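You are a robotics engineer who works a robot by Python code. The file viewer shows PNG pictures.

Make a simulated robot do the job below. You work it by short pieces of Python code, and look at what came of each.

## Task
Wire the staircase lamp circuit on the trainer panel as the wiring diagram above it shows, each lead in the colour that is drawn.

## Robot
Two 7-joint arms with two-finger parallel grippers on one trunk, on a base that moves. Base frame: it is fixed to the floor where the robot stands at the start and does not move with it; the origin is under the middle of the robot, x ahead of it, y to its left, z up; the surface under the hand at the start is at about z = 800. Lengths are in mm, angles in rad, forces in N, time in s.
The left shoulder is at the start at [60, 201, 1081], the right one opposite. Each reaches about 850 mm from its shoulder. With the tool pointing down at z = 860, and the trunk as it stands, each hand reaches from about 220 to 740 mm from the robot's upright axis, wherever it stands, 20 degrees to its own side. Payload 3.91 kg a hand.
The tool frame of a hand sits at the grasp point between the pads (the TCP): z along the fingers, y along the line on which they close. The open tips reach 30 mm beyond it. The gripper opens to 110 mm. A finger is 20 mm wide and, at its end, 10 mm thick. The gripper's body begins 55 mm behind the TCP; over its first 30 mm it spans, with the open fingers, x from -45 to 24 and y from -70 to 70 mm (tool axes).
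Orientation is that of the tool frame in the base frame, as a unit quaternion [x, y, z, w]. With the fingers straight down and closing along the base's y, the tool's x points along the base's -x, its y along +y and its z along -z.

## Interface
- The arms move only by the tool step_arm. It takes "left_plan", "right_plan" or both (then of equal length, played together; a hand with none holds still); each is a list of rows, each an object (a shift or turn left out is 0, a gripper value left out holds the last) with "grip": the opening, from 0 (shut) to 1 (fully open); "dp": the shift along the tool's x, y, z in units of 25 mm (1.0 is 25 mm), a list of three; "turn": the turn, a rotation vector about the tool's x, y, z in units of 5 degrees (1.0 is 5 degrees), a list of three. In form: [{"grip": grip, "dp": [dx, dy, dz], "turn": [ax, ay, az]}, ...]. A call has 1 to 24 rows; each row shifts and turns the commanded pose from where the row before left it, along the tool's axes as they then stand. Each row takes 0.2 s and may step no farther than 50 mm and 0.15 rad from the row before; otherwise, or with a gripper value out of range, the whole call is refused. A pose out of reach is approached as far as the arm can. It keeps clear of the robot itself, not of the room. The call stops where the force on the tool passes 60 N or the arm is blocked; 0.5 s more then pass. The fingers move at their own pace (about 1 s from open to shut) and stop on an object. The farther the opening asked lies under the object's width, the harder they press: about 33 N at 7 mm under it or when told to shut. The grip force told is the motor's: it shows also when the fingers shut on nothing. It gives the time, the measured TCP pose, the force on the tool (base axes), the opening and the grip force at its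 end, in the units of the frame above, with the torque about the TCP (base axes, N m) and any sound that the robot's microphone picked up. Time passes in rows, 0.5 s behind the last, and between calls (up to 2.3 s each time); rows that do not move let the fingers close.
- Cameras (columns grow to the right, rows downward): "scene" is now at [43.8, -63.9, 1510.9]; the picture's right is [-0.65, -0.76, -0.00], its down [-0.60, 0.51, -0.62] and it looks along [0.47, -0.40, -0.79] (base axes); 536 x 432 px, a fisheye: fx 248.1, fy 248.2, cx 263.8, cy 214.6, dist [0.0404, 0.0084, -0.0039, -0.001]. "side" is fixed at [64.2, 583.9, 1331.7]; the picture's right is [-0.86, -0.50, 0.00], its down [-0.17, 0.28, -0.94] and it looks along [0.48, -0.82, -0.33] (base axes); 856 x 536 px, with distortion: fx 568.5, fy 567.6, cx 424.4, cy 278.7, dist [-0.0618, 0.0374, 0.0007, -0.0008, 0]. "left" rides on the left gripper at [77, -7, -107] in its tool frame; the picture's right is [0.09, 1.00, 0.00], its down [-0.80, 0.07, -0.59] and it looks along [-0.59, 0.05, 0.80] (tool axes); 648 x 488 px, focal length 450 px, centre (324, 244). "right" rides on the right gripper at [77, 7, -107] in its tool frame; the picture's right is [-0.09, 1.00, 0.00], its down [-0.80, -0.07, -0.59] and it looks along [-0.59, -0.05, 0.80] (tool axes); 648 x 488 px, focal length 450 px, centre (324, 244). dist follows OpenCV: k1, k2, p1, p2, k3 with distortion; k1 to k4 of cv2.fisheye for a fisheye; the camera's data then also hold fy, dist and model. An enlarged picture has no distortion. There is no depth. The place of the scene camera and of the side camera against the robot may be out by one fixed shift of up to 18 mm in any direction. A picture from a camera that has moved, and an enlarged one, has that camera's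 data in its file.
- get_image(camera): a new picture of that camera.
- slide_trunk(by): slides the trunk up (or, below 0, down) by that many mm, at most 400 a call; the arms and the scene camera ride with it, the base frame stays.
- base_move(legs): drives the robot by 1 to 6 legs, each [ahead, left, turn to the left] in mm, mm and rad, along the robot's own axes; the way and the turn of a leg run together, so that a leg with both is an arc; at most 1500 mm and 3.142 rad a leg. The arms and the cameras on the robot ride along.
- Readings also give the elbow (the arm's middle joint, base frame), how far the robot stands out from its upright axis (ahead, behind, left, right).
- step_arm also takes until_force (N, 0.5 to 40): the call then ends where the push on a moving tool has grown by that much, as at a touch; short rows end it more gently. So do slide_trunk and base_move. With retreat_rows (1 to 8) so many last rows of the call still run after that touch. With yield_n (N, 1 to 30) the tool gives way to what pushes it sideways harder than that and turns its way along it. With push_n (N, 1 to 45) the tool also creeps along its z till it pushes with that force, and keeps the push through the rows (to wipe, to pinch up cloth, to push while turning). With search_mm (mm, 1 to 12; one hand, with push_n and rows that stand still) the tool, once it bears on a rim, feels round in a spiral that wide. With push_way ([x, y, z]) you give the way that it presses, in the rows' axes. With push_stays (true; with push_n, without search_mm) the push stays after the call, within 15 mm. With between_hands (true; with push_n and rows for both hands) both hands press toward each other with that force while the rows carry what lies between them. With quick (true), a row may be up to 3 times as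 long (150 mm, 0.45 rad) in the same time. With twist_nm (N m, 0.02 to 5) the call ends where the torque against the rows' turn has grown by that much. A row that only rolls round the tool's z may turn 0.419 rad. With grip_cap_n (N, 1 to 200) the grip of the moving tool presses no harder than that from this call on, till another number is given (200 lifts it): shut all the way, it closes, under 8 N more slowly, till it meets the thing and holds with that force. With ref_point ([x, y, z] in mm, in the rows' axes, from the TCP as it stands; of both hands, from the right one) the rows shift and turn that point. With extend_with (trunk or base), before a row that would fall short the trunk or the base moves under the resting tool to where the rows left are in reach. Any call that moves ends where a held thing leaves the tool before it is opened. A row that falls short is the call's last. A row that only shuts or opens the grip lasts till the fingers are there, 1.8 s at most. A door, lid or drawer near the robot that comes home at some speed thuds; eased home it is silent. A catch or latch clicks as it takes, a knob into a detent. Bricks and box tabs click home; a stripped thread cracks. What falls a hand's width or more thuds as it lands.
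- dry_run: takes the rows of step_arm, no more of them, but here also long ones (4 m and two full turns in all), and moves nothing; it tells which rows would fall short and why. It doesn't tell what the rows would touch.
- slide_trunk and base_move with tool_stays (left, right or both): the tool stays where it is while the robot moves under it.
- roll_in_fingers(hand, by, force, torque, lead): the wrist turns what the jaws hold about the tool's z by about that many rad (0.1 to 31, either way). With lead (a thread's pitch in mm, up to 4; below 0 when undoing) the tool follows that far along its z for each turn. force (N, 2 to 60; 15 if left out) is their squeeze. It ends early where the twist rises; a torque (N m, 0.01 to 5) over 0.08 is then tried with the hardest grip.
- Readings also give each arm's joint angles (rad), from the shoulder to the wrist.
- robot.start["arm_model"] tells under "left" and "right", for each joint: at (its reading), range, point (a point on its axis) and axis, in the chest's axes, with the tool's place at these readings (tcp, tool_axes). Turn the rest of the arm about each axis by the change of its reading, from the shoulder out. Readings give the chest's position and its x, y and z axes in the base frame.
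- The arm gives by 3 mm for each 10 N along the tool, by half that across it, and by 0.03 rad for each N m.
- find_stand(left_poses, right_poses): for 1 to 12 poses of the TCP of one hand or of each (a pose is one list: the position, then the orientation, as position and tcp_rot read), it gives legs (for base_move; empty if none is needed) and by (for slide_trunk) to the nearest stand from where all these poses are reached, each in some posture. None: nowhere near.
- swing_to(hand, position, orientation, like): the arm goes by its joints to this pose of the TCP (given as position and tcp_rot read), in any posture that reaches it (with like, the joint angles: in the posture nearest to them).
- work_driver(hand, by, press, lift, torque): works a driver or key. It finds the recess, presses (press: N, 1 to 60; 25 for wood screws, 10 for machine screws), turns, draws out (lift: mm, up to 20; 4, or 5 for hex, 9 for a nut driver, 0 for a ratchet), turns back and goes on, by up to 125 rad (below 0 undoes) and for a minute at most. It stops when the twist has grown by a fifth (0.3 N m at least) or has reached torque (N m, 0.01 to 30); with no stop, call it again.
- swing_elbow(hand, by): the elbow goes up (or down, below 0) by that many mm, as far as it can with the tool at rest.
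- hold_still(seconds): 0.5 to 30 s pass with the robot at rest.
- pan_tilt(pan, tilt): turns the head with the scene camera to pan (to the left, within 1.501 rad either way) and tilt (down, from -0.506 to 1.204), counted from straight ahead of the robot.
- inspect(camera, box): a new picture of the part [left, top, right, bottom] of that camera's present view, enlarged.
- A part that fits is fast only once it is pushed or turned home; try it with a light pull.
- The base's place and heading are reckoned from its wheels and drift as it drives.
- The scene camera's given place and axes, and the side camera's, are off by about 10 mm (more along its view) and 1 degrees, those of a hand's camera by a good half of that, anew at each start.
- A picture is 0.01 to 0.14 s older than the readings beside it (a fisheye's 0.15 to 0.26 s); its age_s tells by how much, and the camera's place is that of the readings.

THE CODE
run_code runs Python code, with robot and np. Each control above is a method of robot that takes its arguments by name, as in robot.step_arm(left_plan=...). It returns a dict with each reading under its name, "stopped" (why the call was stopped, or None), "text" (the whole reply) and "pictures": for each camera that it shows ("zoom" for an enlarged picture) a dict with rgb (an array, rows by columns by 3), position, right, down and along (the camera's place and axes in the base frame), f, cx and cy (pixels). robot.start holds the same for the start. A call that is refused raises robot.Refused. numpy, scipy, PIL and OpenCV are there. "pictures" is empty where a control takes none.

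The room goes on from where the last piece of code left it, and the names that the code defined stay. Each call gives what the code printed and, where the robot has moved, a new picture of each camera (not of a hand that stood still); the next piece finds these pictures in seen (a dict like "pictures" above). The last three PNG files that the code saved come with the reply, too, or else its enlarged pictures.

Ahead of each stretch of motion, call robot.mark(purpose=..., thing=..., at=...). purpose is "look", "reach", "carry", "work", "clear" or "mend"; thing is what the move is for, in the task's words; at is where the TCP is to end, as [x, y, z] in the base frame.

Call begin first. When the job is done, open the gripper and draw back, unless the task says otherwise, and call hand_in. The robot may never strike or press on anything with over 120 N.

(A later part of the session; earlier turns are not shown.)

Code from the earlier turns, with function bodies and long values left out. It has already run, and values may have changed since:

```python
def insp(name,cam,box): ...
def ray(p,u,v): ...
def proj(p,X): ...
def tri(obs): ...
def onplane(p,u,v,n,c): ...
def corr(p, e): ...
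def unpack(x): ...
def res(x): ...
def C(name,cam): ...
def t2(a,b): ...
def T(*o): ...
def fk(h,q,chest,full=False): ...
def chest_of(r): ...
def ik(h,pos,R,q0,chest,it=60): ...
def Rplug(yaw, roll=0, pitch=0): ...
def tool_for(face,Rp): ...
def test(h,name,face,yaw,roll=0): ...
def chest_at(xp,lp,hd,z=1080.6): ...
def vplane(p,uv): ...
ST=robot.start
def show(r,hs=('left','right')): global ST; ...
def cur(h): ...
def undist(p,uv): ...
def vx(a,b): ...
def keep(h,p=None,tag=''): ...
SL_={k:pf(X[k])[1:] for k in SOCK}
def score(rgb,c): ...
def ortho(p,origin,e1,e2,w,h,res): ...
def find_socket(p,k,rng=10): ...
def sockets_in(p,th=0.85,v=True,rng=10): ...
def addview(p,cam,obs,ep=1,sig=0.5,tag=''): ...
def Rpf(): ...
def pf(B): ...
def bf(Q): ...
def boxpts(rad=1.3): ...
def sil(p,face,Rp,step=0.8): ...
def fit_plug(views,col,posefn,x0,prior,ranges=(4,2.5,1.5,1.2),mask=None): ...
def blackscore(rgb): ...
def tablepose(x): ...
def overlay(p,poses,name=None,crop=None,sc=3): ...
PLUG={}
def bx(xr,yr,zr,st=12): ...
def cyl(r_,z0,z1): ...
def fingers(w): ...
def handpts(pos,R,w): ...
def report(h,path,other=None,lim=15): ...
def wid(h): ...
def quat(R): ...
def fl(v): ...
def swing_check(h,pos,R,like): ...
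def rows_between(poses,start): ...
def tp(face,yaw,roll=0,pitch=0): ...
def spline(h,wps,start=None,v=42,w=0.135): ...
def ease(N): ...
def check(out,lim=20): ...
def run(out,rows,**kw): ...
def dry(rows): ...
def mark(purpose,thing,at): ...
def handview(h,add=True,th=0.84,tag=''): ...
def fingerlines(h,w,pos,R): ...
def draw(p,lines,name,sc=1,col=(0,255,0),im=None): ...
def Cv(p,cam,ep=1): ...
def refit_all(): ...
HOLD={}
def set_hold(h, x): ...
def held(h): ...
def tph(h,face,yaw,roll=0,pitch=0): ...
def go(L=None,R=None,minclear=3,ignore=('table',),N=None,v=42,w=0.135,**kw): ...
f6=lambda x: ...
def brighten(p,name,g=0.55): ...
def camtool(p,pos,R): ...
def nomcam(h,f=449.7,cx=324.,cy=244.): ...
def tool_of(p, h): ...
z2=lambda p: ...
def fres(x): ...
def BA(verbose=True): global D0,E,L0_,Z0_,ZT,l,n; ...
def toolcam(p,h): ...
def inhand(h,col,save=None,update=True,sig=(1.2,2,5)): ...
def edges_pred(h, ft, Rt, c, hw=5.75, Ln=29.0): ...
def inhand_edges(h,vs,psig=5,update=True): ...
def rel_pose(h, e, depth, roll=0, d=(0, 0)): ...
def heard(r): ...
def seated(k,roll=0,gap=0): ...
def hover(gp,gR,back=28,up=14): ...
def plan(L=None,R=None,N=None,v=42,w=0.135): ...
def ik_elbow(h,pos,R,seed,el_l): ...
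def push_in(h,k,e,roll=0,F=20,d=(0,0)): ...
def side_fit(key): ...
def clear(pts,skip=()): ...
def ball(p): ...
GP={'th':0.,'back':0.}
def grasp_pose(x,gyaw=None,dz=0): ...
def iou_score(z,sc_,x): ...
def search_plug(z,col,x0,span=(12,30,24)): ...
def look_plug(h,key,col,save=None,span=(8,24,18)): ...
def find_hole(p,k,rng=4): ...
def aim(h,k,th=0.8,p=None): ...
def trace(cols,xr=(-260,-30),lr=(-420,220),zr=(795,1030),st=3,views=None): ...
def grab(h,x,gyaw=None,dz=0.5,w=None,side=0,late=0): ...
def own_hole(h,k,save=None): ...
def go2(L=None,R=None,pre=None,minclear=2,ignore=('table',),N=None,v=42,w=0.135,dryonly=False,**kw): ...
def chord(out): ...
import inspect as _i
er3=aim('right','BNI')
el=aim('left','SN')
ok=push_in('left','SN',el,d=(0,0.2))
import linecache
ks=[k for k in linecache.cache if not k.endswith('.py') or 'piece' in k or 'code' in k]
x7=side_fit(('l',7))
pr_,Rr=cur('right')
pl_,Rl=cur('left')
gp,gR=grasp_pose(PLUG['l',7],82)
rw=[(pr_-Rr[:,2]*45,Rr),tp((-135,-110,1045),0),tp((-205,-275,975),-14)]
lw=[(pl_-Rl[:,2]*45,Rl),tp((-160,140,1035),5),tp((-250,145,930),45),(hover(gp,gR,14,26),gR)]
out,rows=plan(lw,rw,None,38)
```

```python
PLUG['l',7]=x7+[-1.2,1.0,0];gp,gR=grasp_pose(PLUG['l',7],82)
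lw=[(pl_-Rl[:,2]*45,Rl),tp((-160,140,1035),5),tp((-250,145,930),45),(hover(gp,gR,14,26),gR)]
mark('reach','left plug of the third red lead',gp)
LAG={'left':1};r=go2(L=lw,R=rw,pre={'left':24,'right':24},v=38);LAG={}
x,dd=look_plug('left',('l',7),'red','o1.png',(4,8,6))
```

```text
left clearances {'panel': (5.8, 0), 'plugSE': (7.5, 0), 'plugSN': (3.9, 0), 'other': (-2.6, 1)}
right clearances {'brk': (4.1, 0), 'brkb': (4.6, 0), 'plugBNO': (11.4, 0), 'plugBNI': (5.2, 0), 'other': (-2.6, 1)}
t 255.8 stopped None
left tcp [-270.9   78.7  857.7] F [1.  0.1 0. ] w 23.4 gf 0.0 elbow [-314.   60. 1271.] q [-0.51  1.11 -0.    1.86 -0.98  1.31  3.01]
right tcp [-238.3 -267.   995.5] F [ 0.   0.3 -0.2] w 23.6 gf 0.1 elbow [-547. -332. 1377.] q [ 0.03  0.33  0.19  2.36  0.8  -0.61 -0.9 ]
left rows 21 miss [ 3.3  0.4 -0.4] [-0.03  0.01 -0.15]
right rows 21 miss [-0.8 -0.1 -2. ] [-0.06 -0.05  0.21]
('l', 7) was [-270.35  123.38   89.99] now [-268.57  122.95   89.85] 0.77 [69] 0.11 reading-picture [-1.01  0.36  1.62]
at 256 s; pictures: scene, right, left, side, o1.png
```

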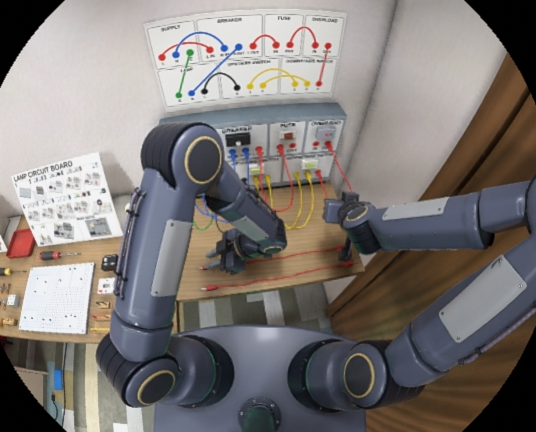

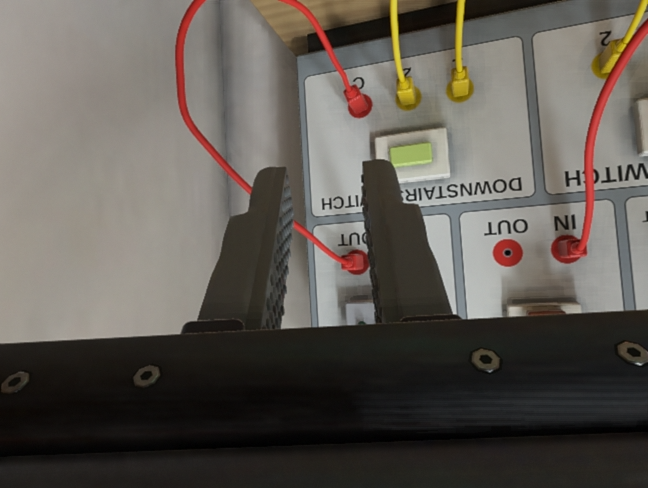

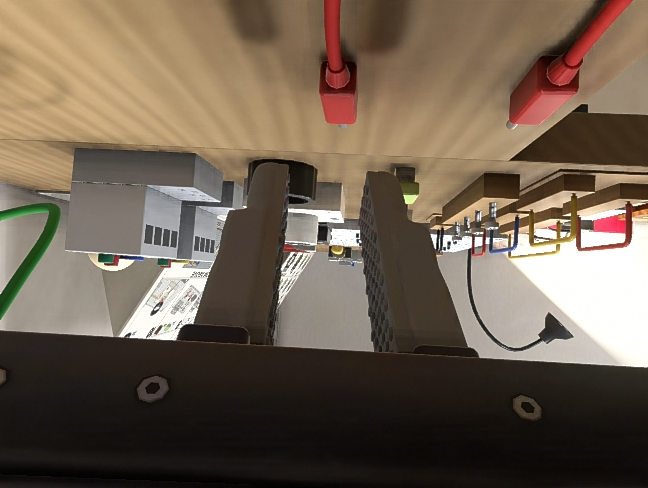

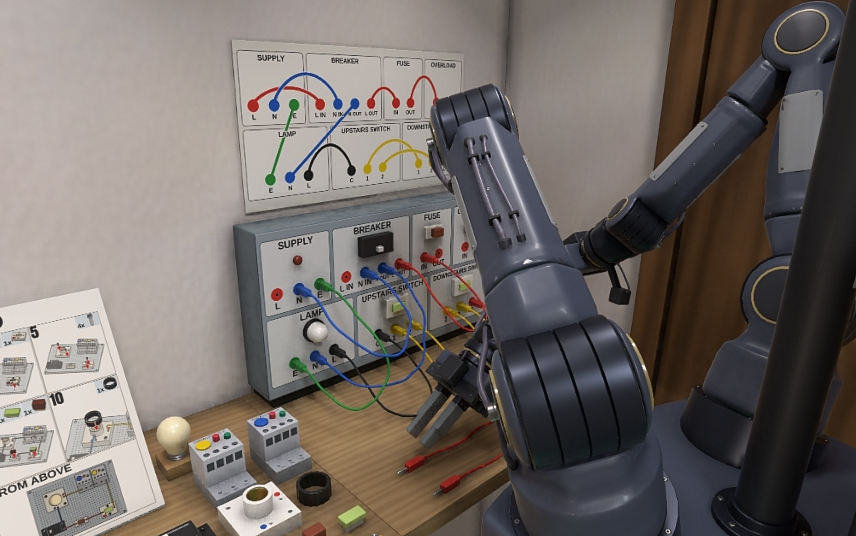

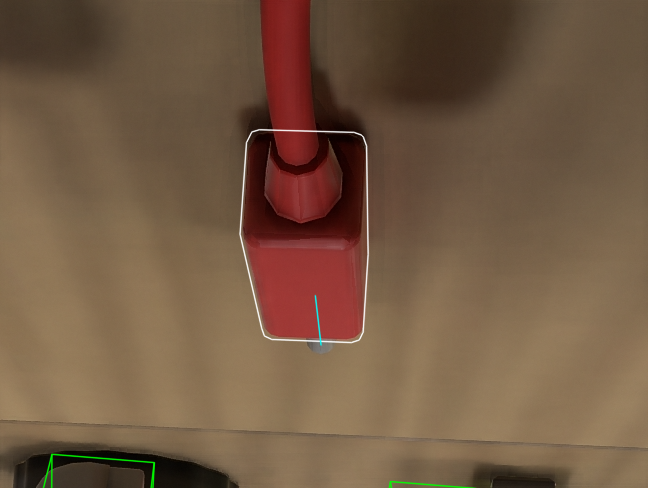

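```python
xl=np.array([-269.4,123.0,89.9])
for gy in (84,82,80,78,76):
    gp,gR=grasp_pose(xl,gy,0.2)
    print(gy,robot.dry_run(left_plan=rows_between([(gp,gR)],cur('left')))['text'][:300])
print([j['range'] for j in robot.start['arm_model']['left']['joints']] if 'joints' in robot.start['arm_model']['left'] else robot.start['arm_model']['left'])
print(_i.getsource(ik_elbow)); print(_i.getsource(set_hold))
print(pf(cur('left')[0]))
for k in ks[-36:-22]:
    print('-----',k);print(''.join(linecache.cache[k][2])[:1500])
```

```text
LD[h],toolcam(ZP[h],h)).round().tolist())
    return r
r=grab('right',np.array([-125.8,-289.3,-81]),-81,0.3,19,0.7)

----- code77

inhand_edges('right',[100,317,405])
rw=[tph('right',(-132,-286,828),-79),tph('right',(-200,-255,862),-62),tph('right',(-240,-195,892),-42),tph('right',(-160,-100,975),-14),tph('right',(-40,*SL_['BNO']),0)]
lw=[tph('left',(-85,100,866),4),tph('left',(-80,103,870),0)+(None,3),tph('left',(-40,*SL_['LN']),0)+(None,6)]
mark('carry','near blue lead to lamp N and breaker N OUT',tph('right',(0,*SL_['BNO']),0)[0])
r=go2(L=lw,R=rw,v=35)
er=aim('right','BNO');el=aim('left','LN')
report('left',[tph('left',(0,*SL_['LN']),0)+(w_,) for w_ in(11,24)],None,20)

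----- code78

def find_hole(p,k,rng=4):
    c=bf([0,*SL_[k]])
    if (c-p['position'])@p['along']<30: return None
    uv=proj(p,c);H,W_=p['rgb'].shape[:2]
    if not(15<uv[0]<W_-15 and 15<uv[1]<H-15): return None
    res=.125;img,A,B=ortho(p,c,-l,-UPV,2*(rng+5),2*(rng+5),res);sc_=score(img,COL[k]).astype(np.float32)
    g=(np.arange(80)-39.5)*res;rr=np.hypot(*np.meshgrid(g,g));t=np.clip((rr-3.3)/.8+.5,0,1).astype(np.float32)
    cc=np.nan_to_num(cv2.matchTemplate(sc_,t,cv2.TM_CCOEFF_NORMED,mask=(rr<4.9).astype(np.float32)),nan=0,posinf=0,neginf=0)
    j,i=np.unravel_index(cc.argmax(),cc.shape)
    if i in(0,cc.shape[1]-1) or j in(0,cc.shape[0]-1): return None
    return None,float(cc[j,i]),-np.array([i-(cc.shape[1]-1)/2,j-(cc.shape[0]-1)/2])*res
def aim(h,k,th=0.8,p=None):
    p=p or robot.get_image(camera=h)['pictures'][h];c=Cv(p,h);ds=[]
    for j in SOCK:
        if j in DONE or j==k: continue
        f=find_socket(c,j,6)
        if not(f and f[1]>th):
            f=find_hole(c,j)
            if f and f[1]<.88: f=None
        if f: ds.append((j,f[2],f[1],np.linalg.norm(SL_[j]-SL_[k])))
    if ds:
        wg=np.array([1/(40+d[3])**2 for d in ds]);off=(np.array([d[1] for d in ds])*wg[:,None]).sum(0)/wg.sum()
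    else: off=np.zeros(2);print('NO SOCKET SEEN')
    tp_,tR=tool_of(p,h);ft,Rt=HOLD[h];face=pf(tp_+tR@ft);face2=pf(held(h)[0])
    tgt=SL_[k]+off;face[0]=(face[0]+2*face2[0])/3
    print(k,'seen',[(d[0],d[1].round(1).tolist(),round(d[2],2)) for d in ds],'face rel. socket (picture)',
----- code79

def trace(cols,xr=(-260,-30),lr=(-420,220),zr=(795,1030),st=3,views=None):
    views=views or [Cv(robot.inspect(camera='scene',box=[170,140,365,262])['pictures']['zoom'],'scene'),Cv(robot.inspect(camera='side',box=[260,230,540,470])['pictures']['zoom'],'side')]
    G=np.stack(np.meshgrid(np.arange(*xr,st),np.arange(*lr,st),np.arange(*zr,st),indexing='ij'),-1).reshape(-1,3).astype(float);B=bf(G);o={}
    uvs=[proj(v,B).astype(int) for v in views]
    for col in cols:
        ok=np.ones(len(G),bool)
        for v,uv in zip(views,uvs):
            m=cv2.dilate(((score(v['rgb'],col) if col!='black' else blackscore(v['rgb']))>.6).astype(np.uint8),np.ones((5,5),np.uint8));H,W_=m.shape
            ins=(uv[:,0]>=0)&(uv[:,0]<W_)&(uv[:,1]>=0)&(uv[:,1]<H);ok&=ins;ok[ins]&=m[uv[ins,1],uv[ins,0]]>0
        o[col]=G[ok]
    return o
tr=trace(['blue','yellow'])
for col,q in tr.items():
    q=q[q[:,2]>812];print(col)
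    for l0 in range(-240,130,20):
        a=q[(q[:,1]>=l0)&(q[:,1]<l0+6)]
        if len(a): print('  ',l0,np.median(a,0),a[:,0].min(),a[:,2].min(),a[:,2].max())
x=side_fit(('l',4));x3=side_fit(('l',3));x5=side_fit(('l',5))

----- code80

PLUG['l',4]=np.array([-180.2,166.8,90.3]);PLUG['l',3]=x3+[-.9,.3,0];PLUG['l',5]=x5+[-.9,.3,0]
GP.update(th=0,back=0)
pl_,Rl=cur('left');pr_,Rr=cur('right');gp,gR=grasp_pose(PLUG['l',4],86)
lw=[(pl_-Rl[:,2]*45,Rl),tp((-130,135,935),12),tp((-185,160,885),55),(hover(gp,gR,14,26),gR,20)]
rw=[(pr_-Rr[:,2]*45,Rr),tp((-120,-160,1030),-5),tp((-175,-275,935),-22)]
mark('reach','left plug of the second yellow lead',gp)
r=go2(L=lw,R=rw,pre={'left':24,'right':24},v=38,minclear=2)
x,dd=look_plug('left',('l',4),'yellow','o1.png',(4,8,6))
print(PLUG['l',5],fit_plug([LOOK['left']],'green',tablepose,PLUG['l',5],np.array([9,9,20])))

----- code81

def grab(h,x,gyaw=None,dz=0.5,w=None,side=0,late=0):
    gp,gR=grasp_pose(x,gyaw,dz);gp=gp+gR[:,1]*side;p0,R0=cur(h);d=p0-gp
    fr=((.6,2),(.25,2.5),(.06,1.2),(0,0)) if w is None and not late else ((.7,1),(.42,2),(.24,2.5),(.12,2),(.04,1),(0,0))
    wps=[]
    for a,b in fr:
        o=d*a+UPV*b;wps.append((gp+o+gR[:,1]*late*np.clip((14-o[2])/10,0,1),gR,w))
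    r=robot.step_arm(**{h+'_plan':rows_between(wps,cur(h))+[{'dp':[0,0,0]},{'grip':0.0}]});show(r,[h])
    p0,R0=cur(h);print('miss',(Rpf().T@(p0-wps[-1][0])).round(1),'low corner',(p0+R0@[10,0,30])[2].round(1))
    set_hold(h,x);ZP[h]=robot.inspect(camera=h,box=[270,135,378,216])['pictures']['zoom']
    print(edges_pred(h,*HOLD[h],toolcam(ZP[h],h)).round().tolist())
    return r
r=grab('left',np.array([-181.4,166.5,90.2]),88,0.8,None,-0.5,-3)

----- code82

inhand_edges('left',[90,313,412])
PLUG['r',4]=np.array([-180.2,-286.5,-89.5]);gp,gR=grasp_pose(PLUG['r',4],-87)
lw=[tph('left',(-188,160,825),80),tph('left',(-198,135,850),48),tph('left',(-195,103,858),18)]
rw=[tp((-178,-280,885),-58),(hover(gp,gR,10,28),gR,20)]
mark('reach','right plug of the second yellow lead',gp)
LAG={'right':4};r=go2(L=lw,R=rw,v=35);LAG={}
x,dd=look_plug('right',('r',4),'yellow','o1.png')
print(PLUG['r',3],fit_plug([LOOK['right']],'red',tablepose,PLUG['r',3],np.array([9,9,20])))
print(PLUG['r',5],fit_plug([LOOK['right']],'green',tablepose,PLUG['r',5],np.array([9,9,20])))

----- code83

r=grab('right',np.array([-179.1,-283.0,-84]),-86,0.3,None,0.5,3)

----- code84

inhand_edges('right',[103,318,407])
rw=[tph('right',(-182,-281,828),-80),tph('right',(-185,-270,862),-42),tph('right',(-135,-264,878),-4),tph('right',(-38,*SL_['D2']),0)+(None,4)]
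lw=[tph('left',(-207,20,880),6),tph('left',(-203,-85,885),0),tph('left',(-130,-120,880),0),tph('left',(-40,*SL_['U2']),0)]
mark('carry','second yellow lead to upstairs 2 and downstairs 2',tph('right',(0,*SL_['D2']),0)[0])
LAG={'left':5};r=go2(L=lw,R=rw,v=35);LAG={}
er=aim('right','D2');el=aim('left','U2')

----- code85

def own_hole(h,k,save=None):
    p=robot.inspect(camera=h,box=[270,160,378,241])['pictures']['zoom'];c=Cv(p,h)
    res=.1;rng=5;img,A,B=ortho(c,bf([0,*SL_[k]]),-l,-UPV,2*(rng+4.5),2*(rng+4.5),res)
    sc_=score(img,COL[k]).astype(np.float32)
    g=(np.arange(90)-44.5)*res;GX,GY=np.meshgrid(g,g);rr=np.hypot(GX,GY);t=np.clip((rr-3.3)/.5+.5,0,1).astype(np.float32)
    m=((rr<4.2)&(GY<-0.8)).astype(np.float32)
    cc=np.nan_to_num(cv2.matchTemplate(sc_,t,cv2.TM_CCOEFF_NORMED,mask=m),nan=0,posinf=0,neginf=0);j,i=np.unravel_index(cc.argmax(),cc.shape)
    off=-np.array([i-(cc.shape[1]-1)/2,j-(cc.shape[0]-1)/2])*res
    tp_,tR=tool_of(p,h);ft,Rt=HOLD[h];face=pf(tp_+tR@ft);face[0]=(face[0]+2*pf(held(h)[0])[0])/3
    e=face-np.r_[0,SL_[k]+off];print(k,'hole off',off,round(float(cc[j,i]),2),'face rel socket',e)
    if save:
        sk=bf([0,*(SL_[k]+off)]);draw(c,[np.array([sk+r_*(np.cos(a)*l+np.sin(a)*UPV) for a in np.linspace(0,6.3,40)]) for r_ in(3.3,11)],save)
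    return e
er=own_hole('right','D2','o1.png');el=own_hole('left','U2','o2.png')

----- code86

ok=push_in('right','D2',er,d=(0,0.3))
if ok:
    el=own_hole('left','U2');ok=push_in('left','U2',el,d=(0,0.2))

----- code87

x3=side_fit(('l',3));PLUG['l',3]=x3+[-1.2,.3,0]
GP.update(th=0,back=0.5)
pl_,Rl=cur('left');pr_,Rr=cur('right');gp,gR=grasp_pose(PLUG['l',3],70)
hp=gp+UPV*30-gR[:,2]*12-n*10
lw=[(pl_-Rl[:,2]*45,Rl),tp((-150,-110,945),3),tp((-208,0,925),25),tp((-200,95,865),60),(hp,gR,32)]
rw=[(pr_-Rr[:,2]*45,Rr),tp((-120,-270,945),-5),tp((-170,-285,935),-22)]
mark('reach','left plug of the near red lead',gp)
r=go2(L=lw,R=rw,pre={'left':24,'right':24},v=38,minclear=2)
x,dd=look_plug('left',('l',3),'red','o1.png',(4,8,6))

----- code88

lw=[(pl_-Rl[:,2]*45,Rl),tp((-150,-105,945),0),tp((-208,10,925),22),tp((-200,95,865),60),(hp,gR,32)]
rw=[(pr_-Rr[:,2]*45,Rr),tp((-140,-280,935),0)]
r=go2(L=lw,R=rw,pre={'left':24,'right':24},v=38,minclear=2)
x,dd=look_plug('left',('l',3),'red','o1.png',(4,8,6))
at 256 s; pictures: scene, side
```

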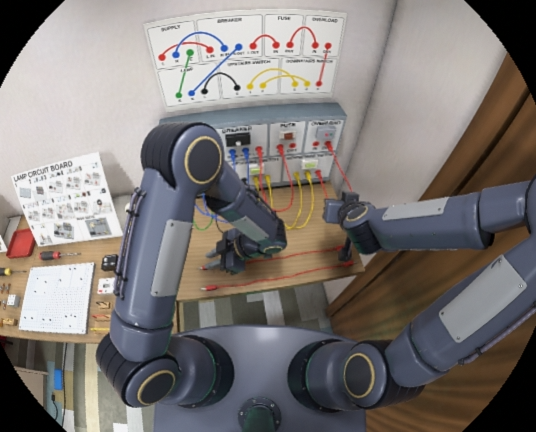

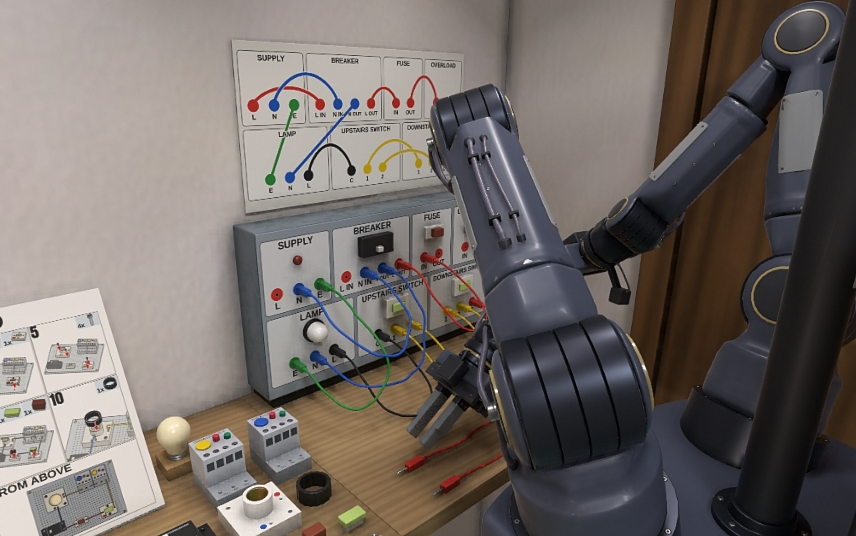

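```python
for gy in (84,82,80,78,76):
    gp,gR=grasp_pose(xl,gy,0.2)
    print(gy,robot.dry_run(left_plan=rows_between([(gp,gR)],cur('left')))['text'][:300])
print(str(robot.start['arm_model']['left'])[:1500])
print(pf(cur('left')[0]))
```

```text
84 every row is in reach
82 every row is in reach
80 every row is in reach
78 every row is in reach
76 every row is in reach
{'at': [-1.00269, 0.33493, -0.0829, 1.35926, -0.18326, 1.727, 0.91717], 'range': [[-2.25147, 2.25147], [-1.46608, 2.05949], [-2.56563, 2.56563], [0.03491, 2.6529], [-2.86234, 2.86234], [-2.00713, 2.00713], [-3.00197, 3.00197]], 'point': [[59.2, 147.0, -151.0], [59.0, 202.3, 0.1], [76.9, 208.9, 99.7], [118.5, 224.1, 332.1], [178.5, 145.8, 347.9], [305.8, -20.5, 381.3], [305.9, -20.7, 311.3]], 'axis': [[-0.0008, 0.3437, 0.9391], [0.8431, 0.5052, -0.1842], [-0.176, -0.0644, -0.9823], [0.7981, 0.5748, -0.1807], [-0.6003, 0.7841, -0.1576], [0.7941, 0.6078, -0.0007], [-0.0007, 0.0021, 1.0]], 'slides': [False, False, False, False, False, False, False], 'tcp': [306.0, -21.0, 176.3], 'tool_axes': [[-1.0, 0.0002, -0.0007], [0.0002, 1.0, -0.0021], [0.0007, -0.0021, -1.0]]}
[-270.87   78.74  857.66]
at 256 s; pictures: scene, side
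```

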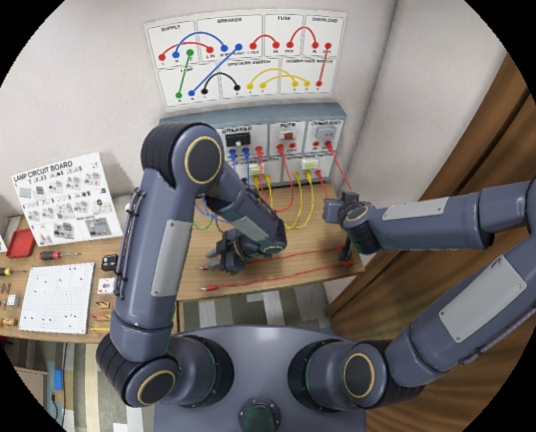

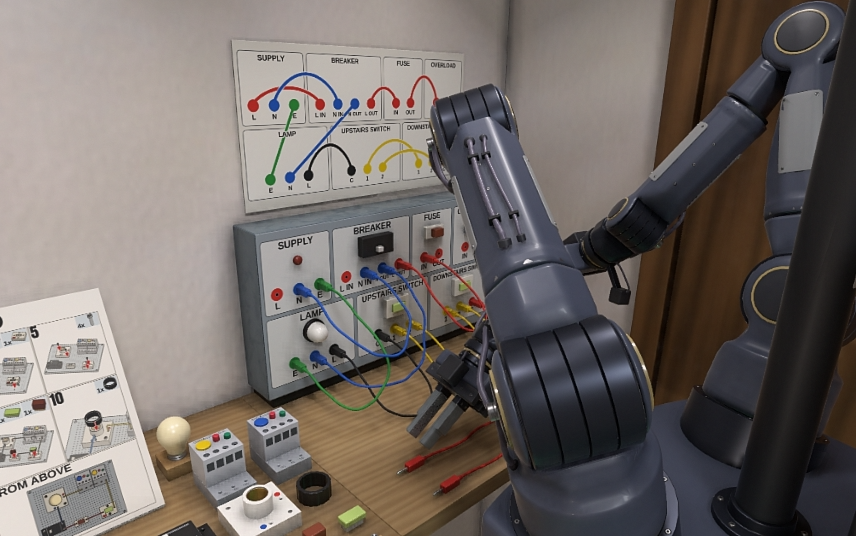

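```python
r=grab('left',xl+[1.0,0,0],82,0.2)
```

```text
t 257.9 stopped None
left tcp [-271.3   88.9  822.1] F [-1.2 -1.2  2.1] w 11.1 gf 33.3 elbow [-318.   30. 1249.] q [-0.57  1.21 -0.13  1.85 -0.95  1.17  3.01]
miss [-0.6  0.3 -1.2] low corner 800.3
left hold [-5.44  0.   40.08] 129.71 nominal [-4.37  0.   40.13] 130.0
[[365.0, 125.0], [350.0, 349.0], [317.0, 434.0]]
at 258 s; pictures: scene, left, side, 377_zoom.png
```

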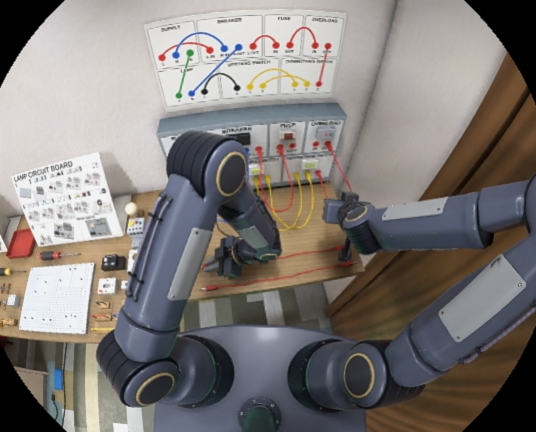

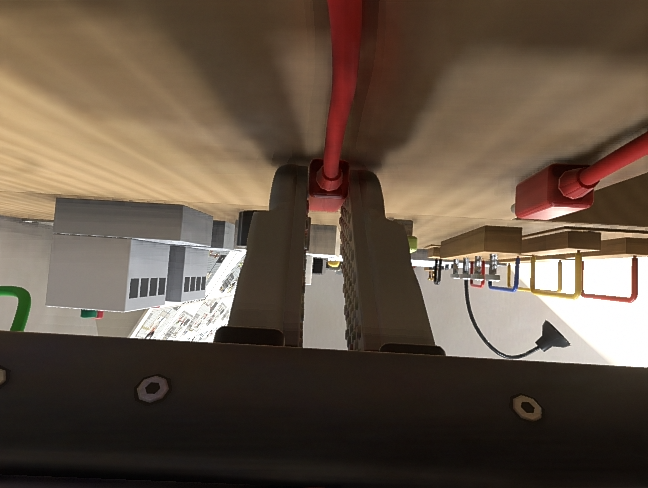

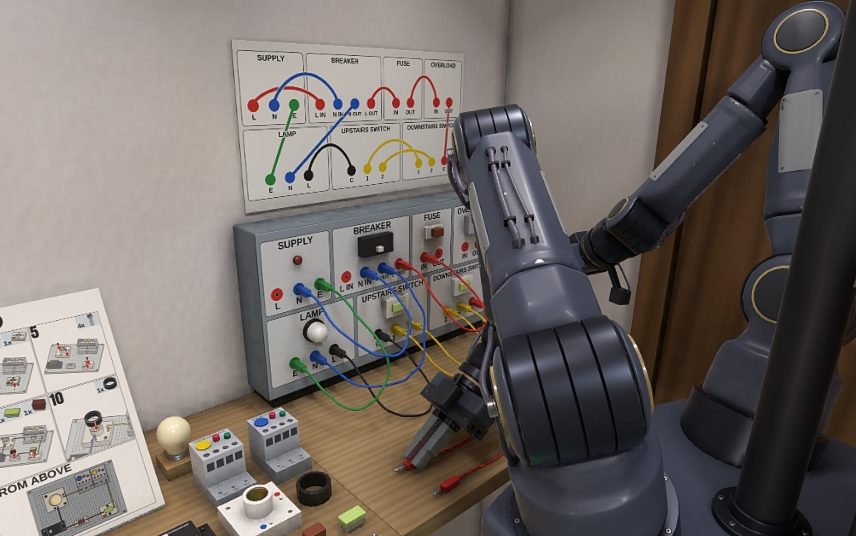

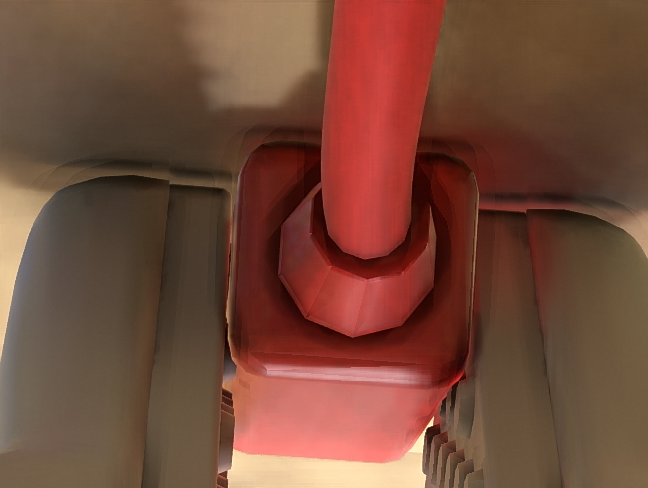

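```python
inhand_edges('left',[147,372,458])
GP.update(th=0,back=2)
PLUG['r',7]=np.array([-271.0,-329.0,-89.5]);gp,gR=grasp_pose(PLUG['r',7],-86)
lw=[tph('left',(-268,117,824),76),tph('left',(-248,88,850),44),tph('left',(-222,55,866),12)]
rw=[tp((-245,-305,905),-48),(hover(gp,gR,12,26),gR,24)]
LAG={'right':3};out,rows=plan(lw,rw,None,35);check(out,40)
print(robot.dry_run(**{h+'_plan':rows[h][:24] for h in rows})['text'])
for h in out:
    q=np.array(ST[h+'_joints']) if h+'_joints' in ST else None
print([k for k in ST if k.startswith('right')])
ft=pf(out['left'][-1][0]+out['left'][-1][1]@(HOLD['left'][0]-30*HOLD['left'][1][:,0]));print(np.linalg.norm(ft-np.array([-271,-299,800.6])))
LAG={}
```

```text
left along,up,nose-down [-0.01  1.22 -0.79] pred [[364.0, 147.0], [349.0, 371.0], [316.0, 458.0]]
left clearances {'table': (16.5, 0), 'other': (7.1, 7)}
right clearances {'table': (37.1, 13), 'other': (7.1, 7)}
every row is in reach
['right_position', 'right_tcp_rot', 'right_wrist_force', 'right_mean force', 'right_wrist_torque', 'right_gripper_width', 'right_gripper_force', 'right_joint angles', 'right_elbow']
354.40423493642595
at 258 s; pictures: scene, side
```

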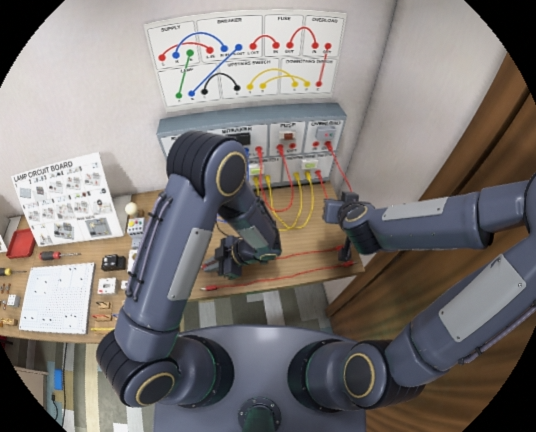

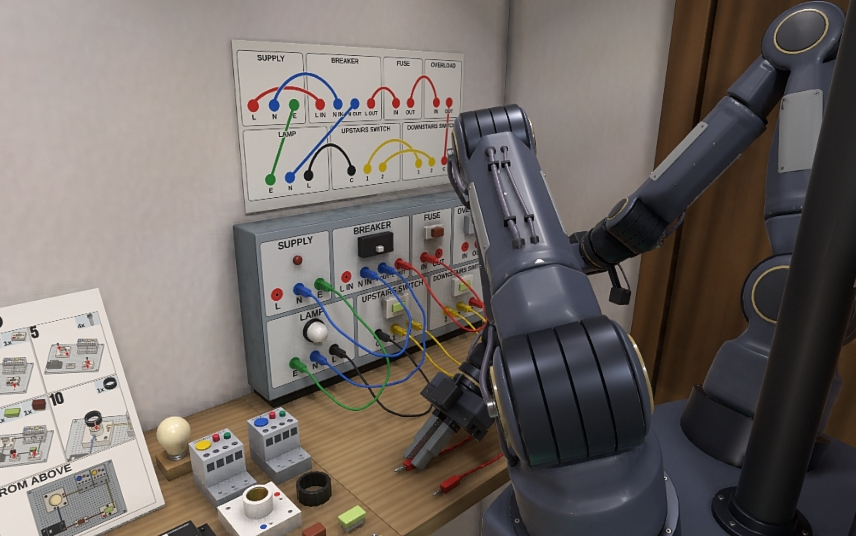

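```python
mark('reach','right plug of the third red lead',gp)
LAG={'right':4};r=go2(L=lw,R=rw,v=35);LAG={}
x,dd=look_plug('right',('r',7),'red','o1.png')
print(PLUG['r',9],fit_plug([Cv(robot.get_image(camera='right')['pictures']['right'],'right')],'red',tablepose,PLUG['r',9],np.array([9,9,20])))
```

```text
left clearances {}
right clearances {}
t 261.3 stopped None
left tcp [-256.4   49.2  887.6] F [ 0.3 -0.5 -0.2] w 11.1 gf 33.1 elbow [-374.   63. 1327.] q [-0.7   0.94 -0.11  2.39 -2.03  1.02  3.  ]
right tcp [-272.5 -285.   857. ] F [-0.3 -0.4 -0.4] w 23.6 gf 0.0 elbow [-353. -284. 1253.] q [-0.11  1.04  0.21  1.94  1.61 -1.4  -0.26]
left rows 15 miss [-1.1  1.2  1.1] [ 0.03  0.07 -0.2 ]
right rows 15 miss [ 0.5 -0.7  0.2] [ 0.26  0.   -0.15]
('r', 7) was [-271.  -329.   -89.5] now [-271.38 -323.51  -89.55] 0.81 [75] 0.07 reading-picture [-0.12 -1.16  2.06]
[-329.39 -338.33  -88.84] (array([-327.63, -331.07,  -88.54]), [88], 0.11153983053787025, np.float64(-0.646184504523706))
at 261 s; pictures: scene, right, left, side, o1.png
```

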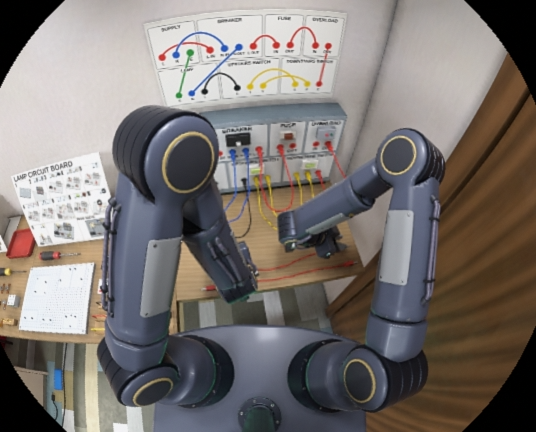

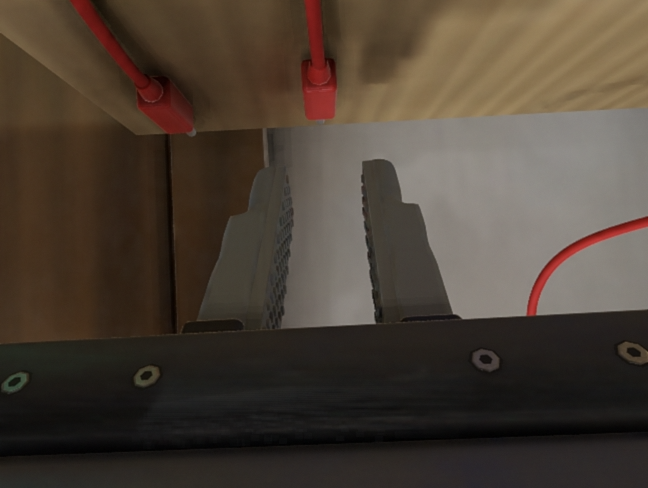

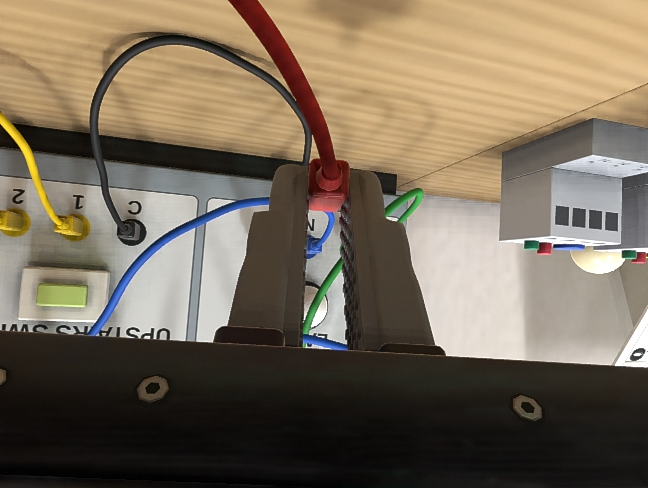

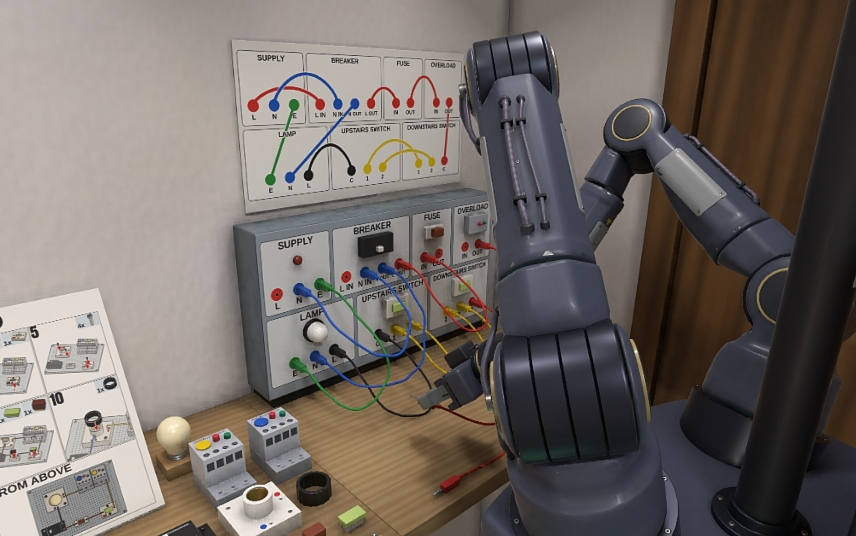

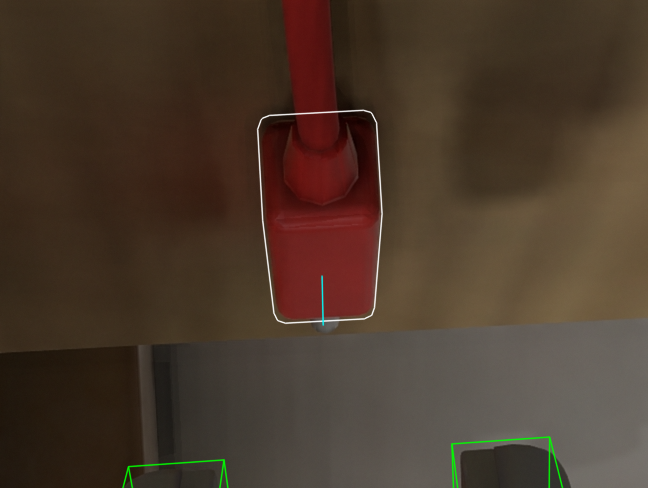

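```python
r=grab('right',np.array([-271.5,-328.0,-89.5]),-87,0.0)
```

```text
t 263.0 stopped None
right tcp [-272.2 -292.3  823.9] F [-0.   0.1 -0.4] w 10.7 gf 32.6 elbow [-339. -281. 1224.] q [-0.09  1.13  0.17  1.9   1.57 -1.37 -0.22]
miss [0.3 0.1 0.8] low corner 802.1
right hold [-4.93  0.   42.28] 129.72 nominal [-4.37  0.   40.13] 130.0
[[312.0, 74.0], [325.0, 285.0], [349.0, 374.0]]
at 263 s; pictures: scene, right, side, 388_zoom.png
```

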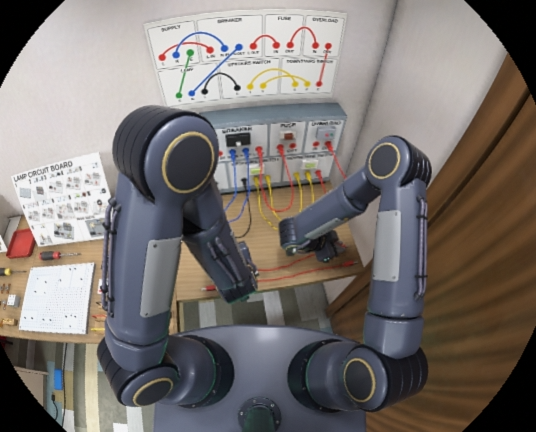

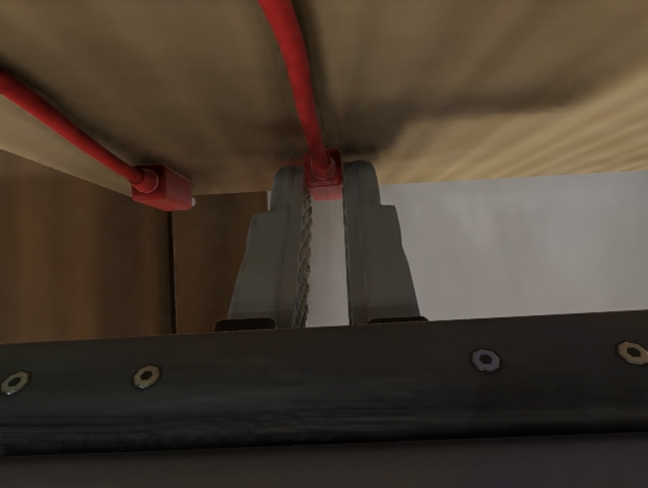

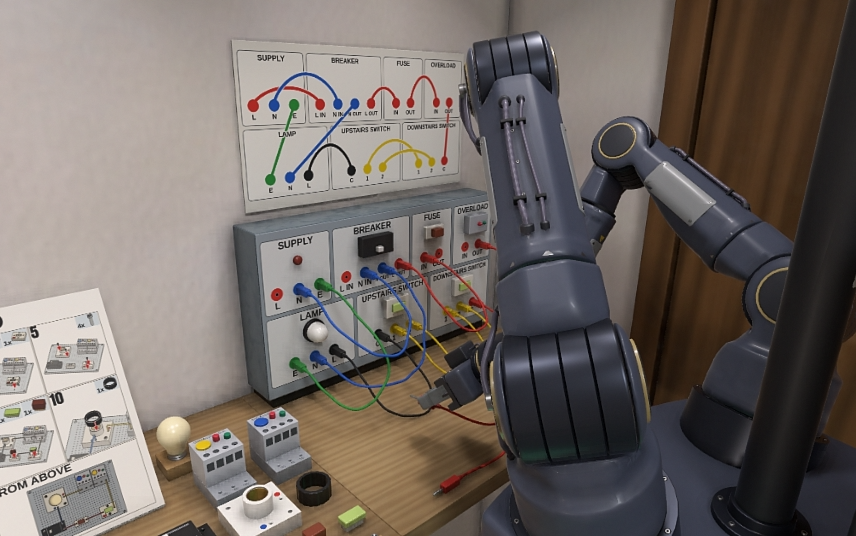

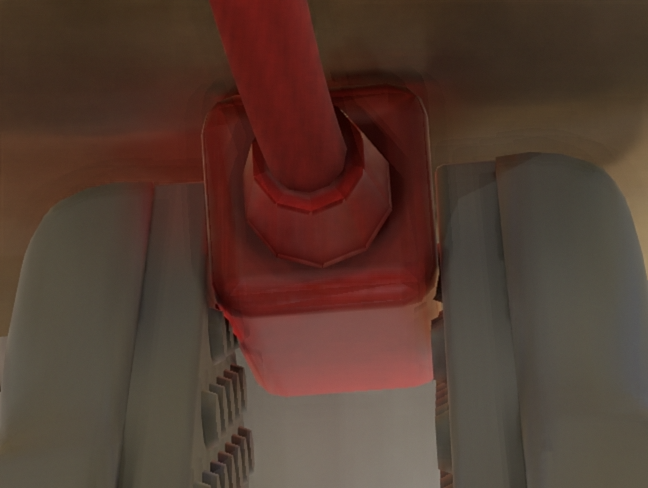

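```python
inhand_edges('right',[90,304,392])
rw=[tph('right',(-270,-322,826),-81),tph('right',(-258,-300,885),-48),tph('right',(-212,-276,978),-14),tph('right',(-120,-271,1007),0),tph('right',(-44,*SL_['OI']),0)]
lw=[tph('left',(-230,10,925),6),tph('left',(-205,-55,1000),0),tph('left',(-135,-105,1020),0)]
LAG={'left':3};out,rows=plan(lw,rw,None,35);print(chord(out));assert chord(out).max()<375
report('right',[tph('right',(0,*SL_['OI']),0)+(w_,) for w_ in(11,24)],None,20)
report('left',[tph('left',(0,*SL_['FO']),0)+(w_,) for w_ in(11,24)],None,20)
mark('carry','third red lead to overload IN and fuse OUT',tph('right',(0,*SL_['OI']),0)[0])
r=go2(L=lw,R=rw,v=35);LAG={}
er=aim('right','OI');er2=own_hole('right','OI','o1.png')
```

```text
right along,up,nose-down [-0.07  0.96 -0.49] pred [[313.0, 91.0], [326.0, 302.0], [350.0, 392.0]]
[349. 342. 337. 324. 303. 281. 259. 236. 212. 192. 178. 167. 168. 176. 186. 191.]
right clearances {'ovl': (8.6, 1), 'panel': (6.0, 0), 'ovlb': (10.7, 1), 'plugOO': (6.5, 1)}
left clearances {'fuse': (8.3, 0), 'panel': (4.7, 0), 'plugFI': (5.5, 1)}
left clearances {'other': (9.4, 5)}
right clearances {'other': (9.4, 5)}
t 266.7 stopped None
left tcp [-169.5 -104.5 1039.7] F [0.  0.5 0.4] w 11.1 gf 33.0 elbow [-414.  117. 1372.] q [-0.76  0.69 -0.01  1.85 -1.48  0.89  1.98]
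right tcp [ -79.1 -271.9 1021.9] F [-0.1  0.5  0.1] w 10.7 gf 33.5 elbow [-472. -294. 1362.] q [-0.21  0.56 -0.18  1.78  0.99 -0.08 -1.26]
left rows 16 miss [-0.5  0.5 -0.8] [ 0.06 -0.1   0.25]
right rows 16 miss [ 0.3  0.3 -0.3] [ 0.16 -0.2  -0.12]
OI seen [('FO', [-0.4, -1.6], 0.88)] face rel. socket (picture) [-43.74   0.15  -0.47] (reading) [-43.62   0.28  -0.16]
OI hole off [-0.7 -1.7] 0.89 face rel socket [-43.74   0.48  -0.4 ]
at 267 s; pictures: scene, right, left, side, o1.png
```

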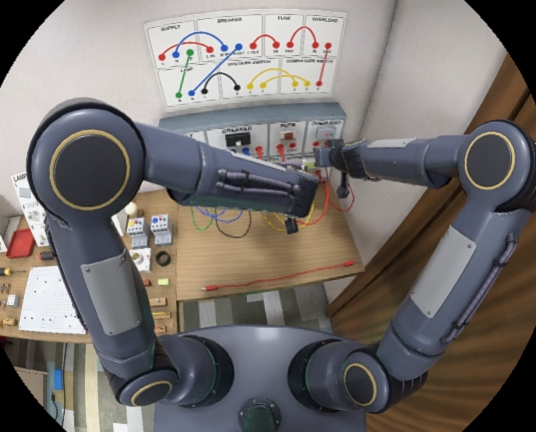

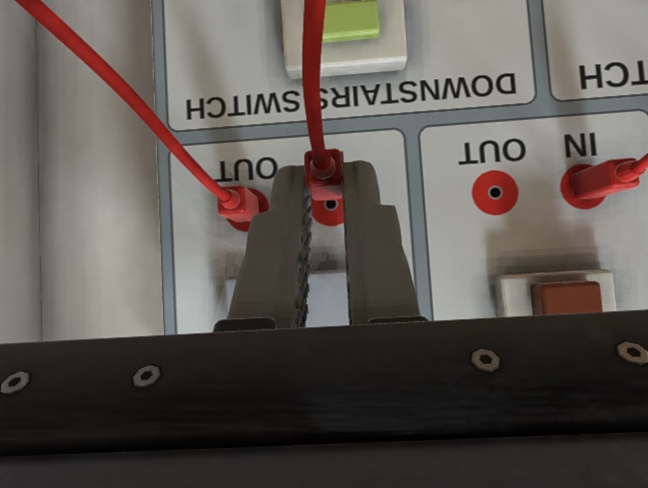

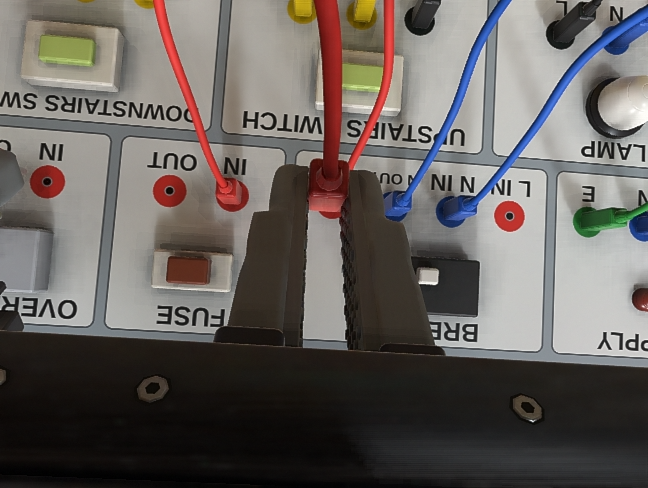

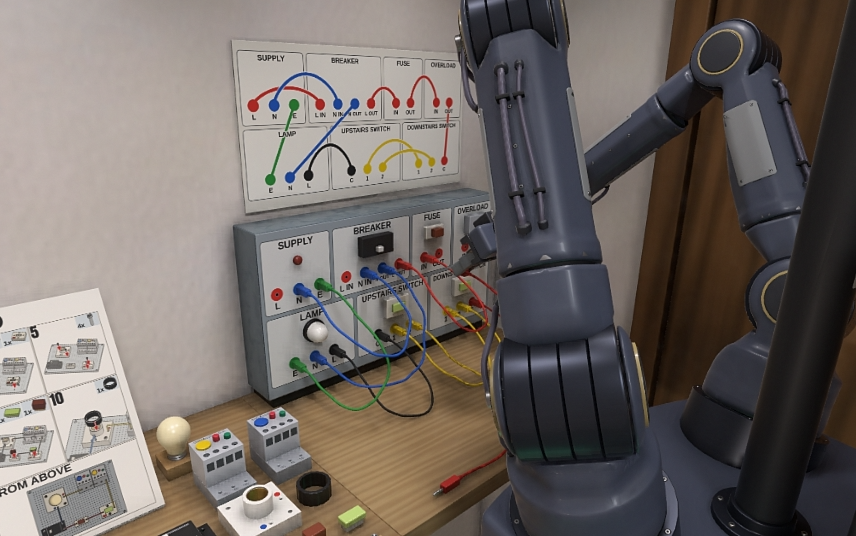

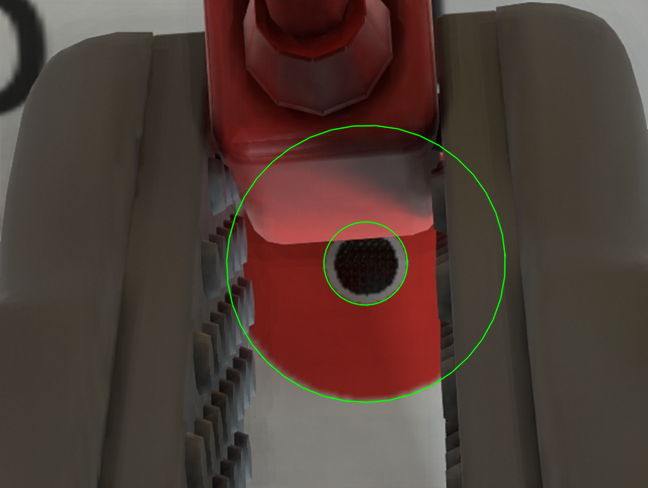

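```python
ok=push_in('right','OI',(er+er2)/2,d=(0,0.3));print(ok)
```

```text
t 271.0 stopped stopped in row 19 (right hand): the force on the tool changed by as much as was asked; the commanded pose now lies on the row's line, as far along as the tool got
right tcp [ -38.4 -271.8 1024.1] F [-5.   1.1  0.3] w 10.7 gf 32.6 elbow [-440. -247. 1349.] q [-0.4   0.7  -0.46  1.61  1.04  0.09 -1.18]
OI face rel socket [-3.12  0.57  1.68] ['heard: snap']
True
at 271 s; pictures: scene, right, side
```

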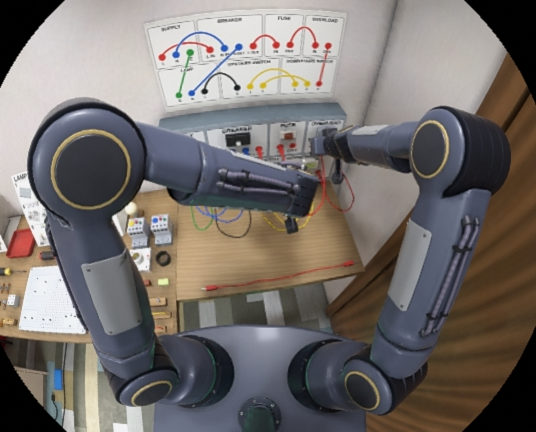

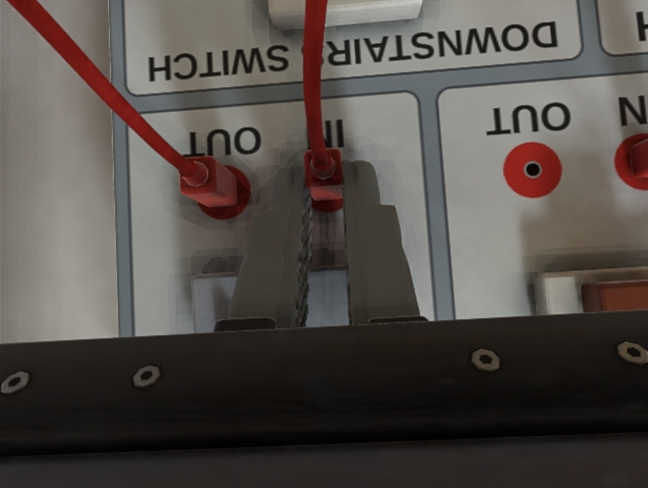

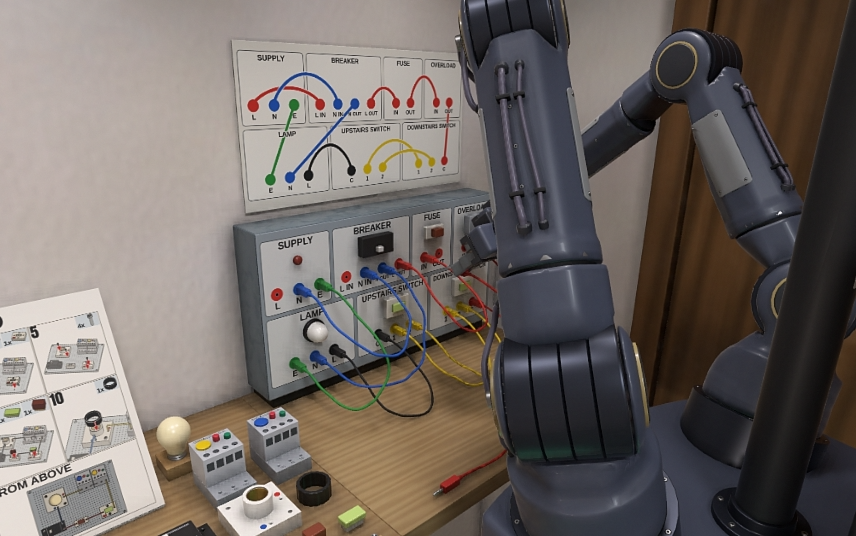

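```python
pr_,Rr=cur('right');ST['right_gripper_width']=24
rw=[(pr_-Rr[:,2]*45,Rr),tp((-140,-292,1045),-2),tp((-225,-290,985),-14)]
lw=[tph('left',(-105,-150,1015),0),tph('left',(-44,*SL_['FO']),0)]
for lag in (4,5,6):
    LAG={'left':lag};out,rows=plan(lw,rw,None,35);check(out,30);print(len(rows['left']),robot.dry_run(**{h+'_plan':rows[h][:24] for h in rows})['text'])
LAG={}
```

```text
left clearances {'plugFI': (18.8, 9), 'other': (-9.6, 7)}
right clearances {'ovl': (6.7, 0), 'panel': (20.1, 0), 'ovlb': (11.4, 0), 'plugOO': (11.8, 0), 'plugOI': (5.3, 0), 'other': (-9.6, 7)}
10 every row is in reach
left clearances {'plugFI': (18.8, 10), 'other': (-11.7, 8)}
right clearances {'ovl': (6.7, 0), 'panel': (20.1, 0), 'ovlb': (11.4, 0), 'plugOO': (11.8, 0), 'plugOI': (5.3, 0), 'other': (-11.7, 8)}
11 every row is in reach
left clearances {'plugFI': (18.8, 11), 'other': (-11.7, 9)}
right clearances {'ovl': (6.7, 0), 'panel': (20.1, 0), 'ovlb': (11.4, 0), 'plugOO': (11.8, 0), 'plugOI': (5.3, 0), 'other': (-11.7, 9)}
12 every row is in reach
at 271 s; pictures: scene, side
```

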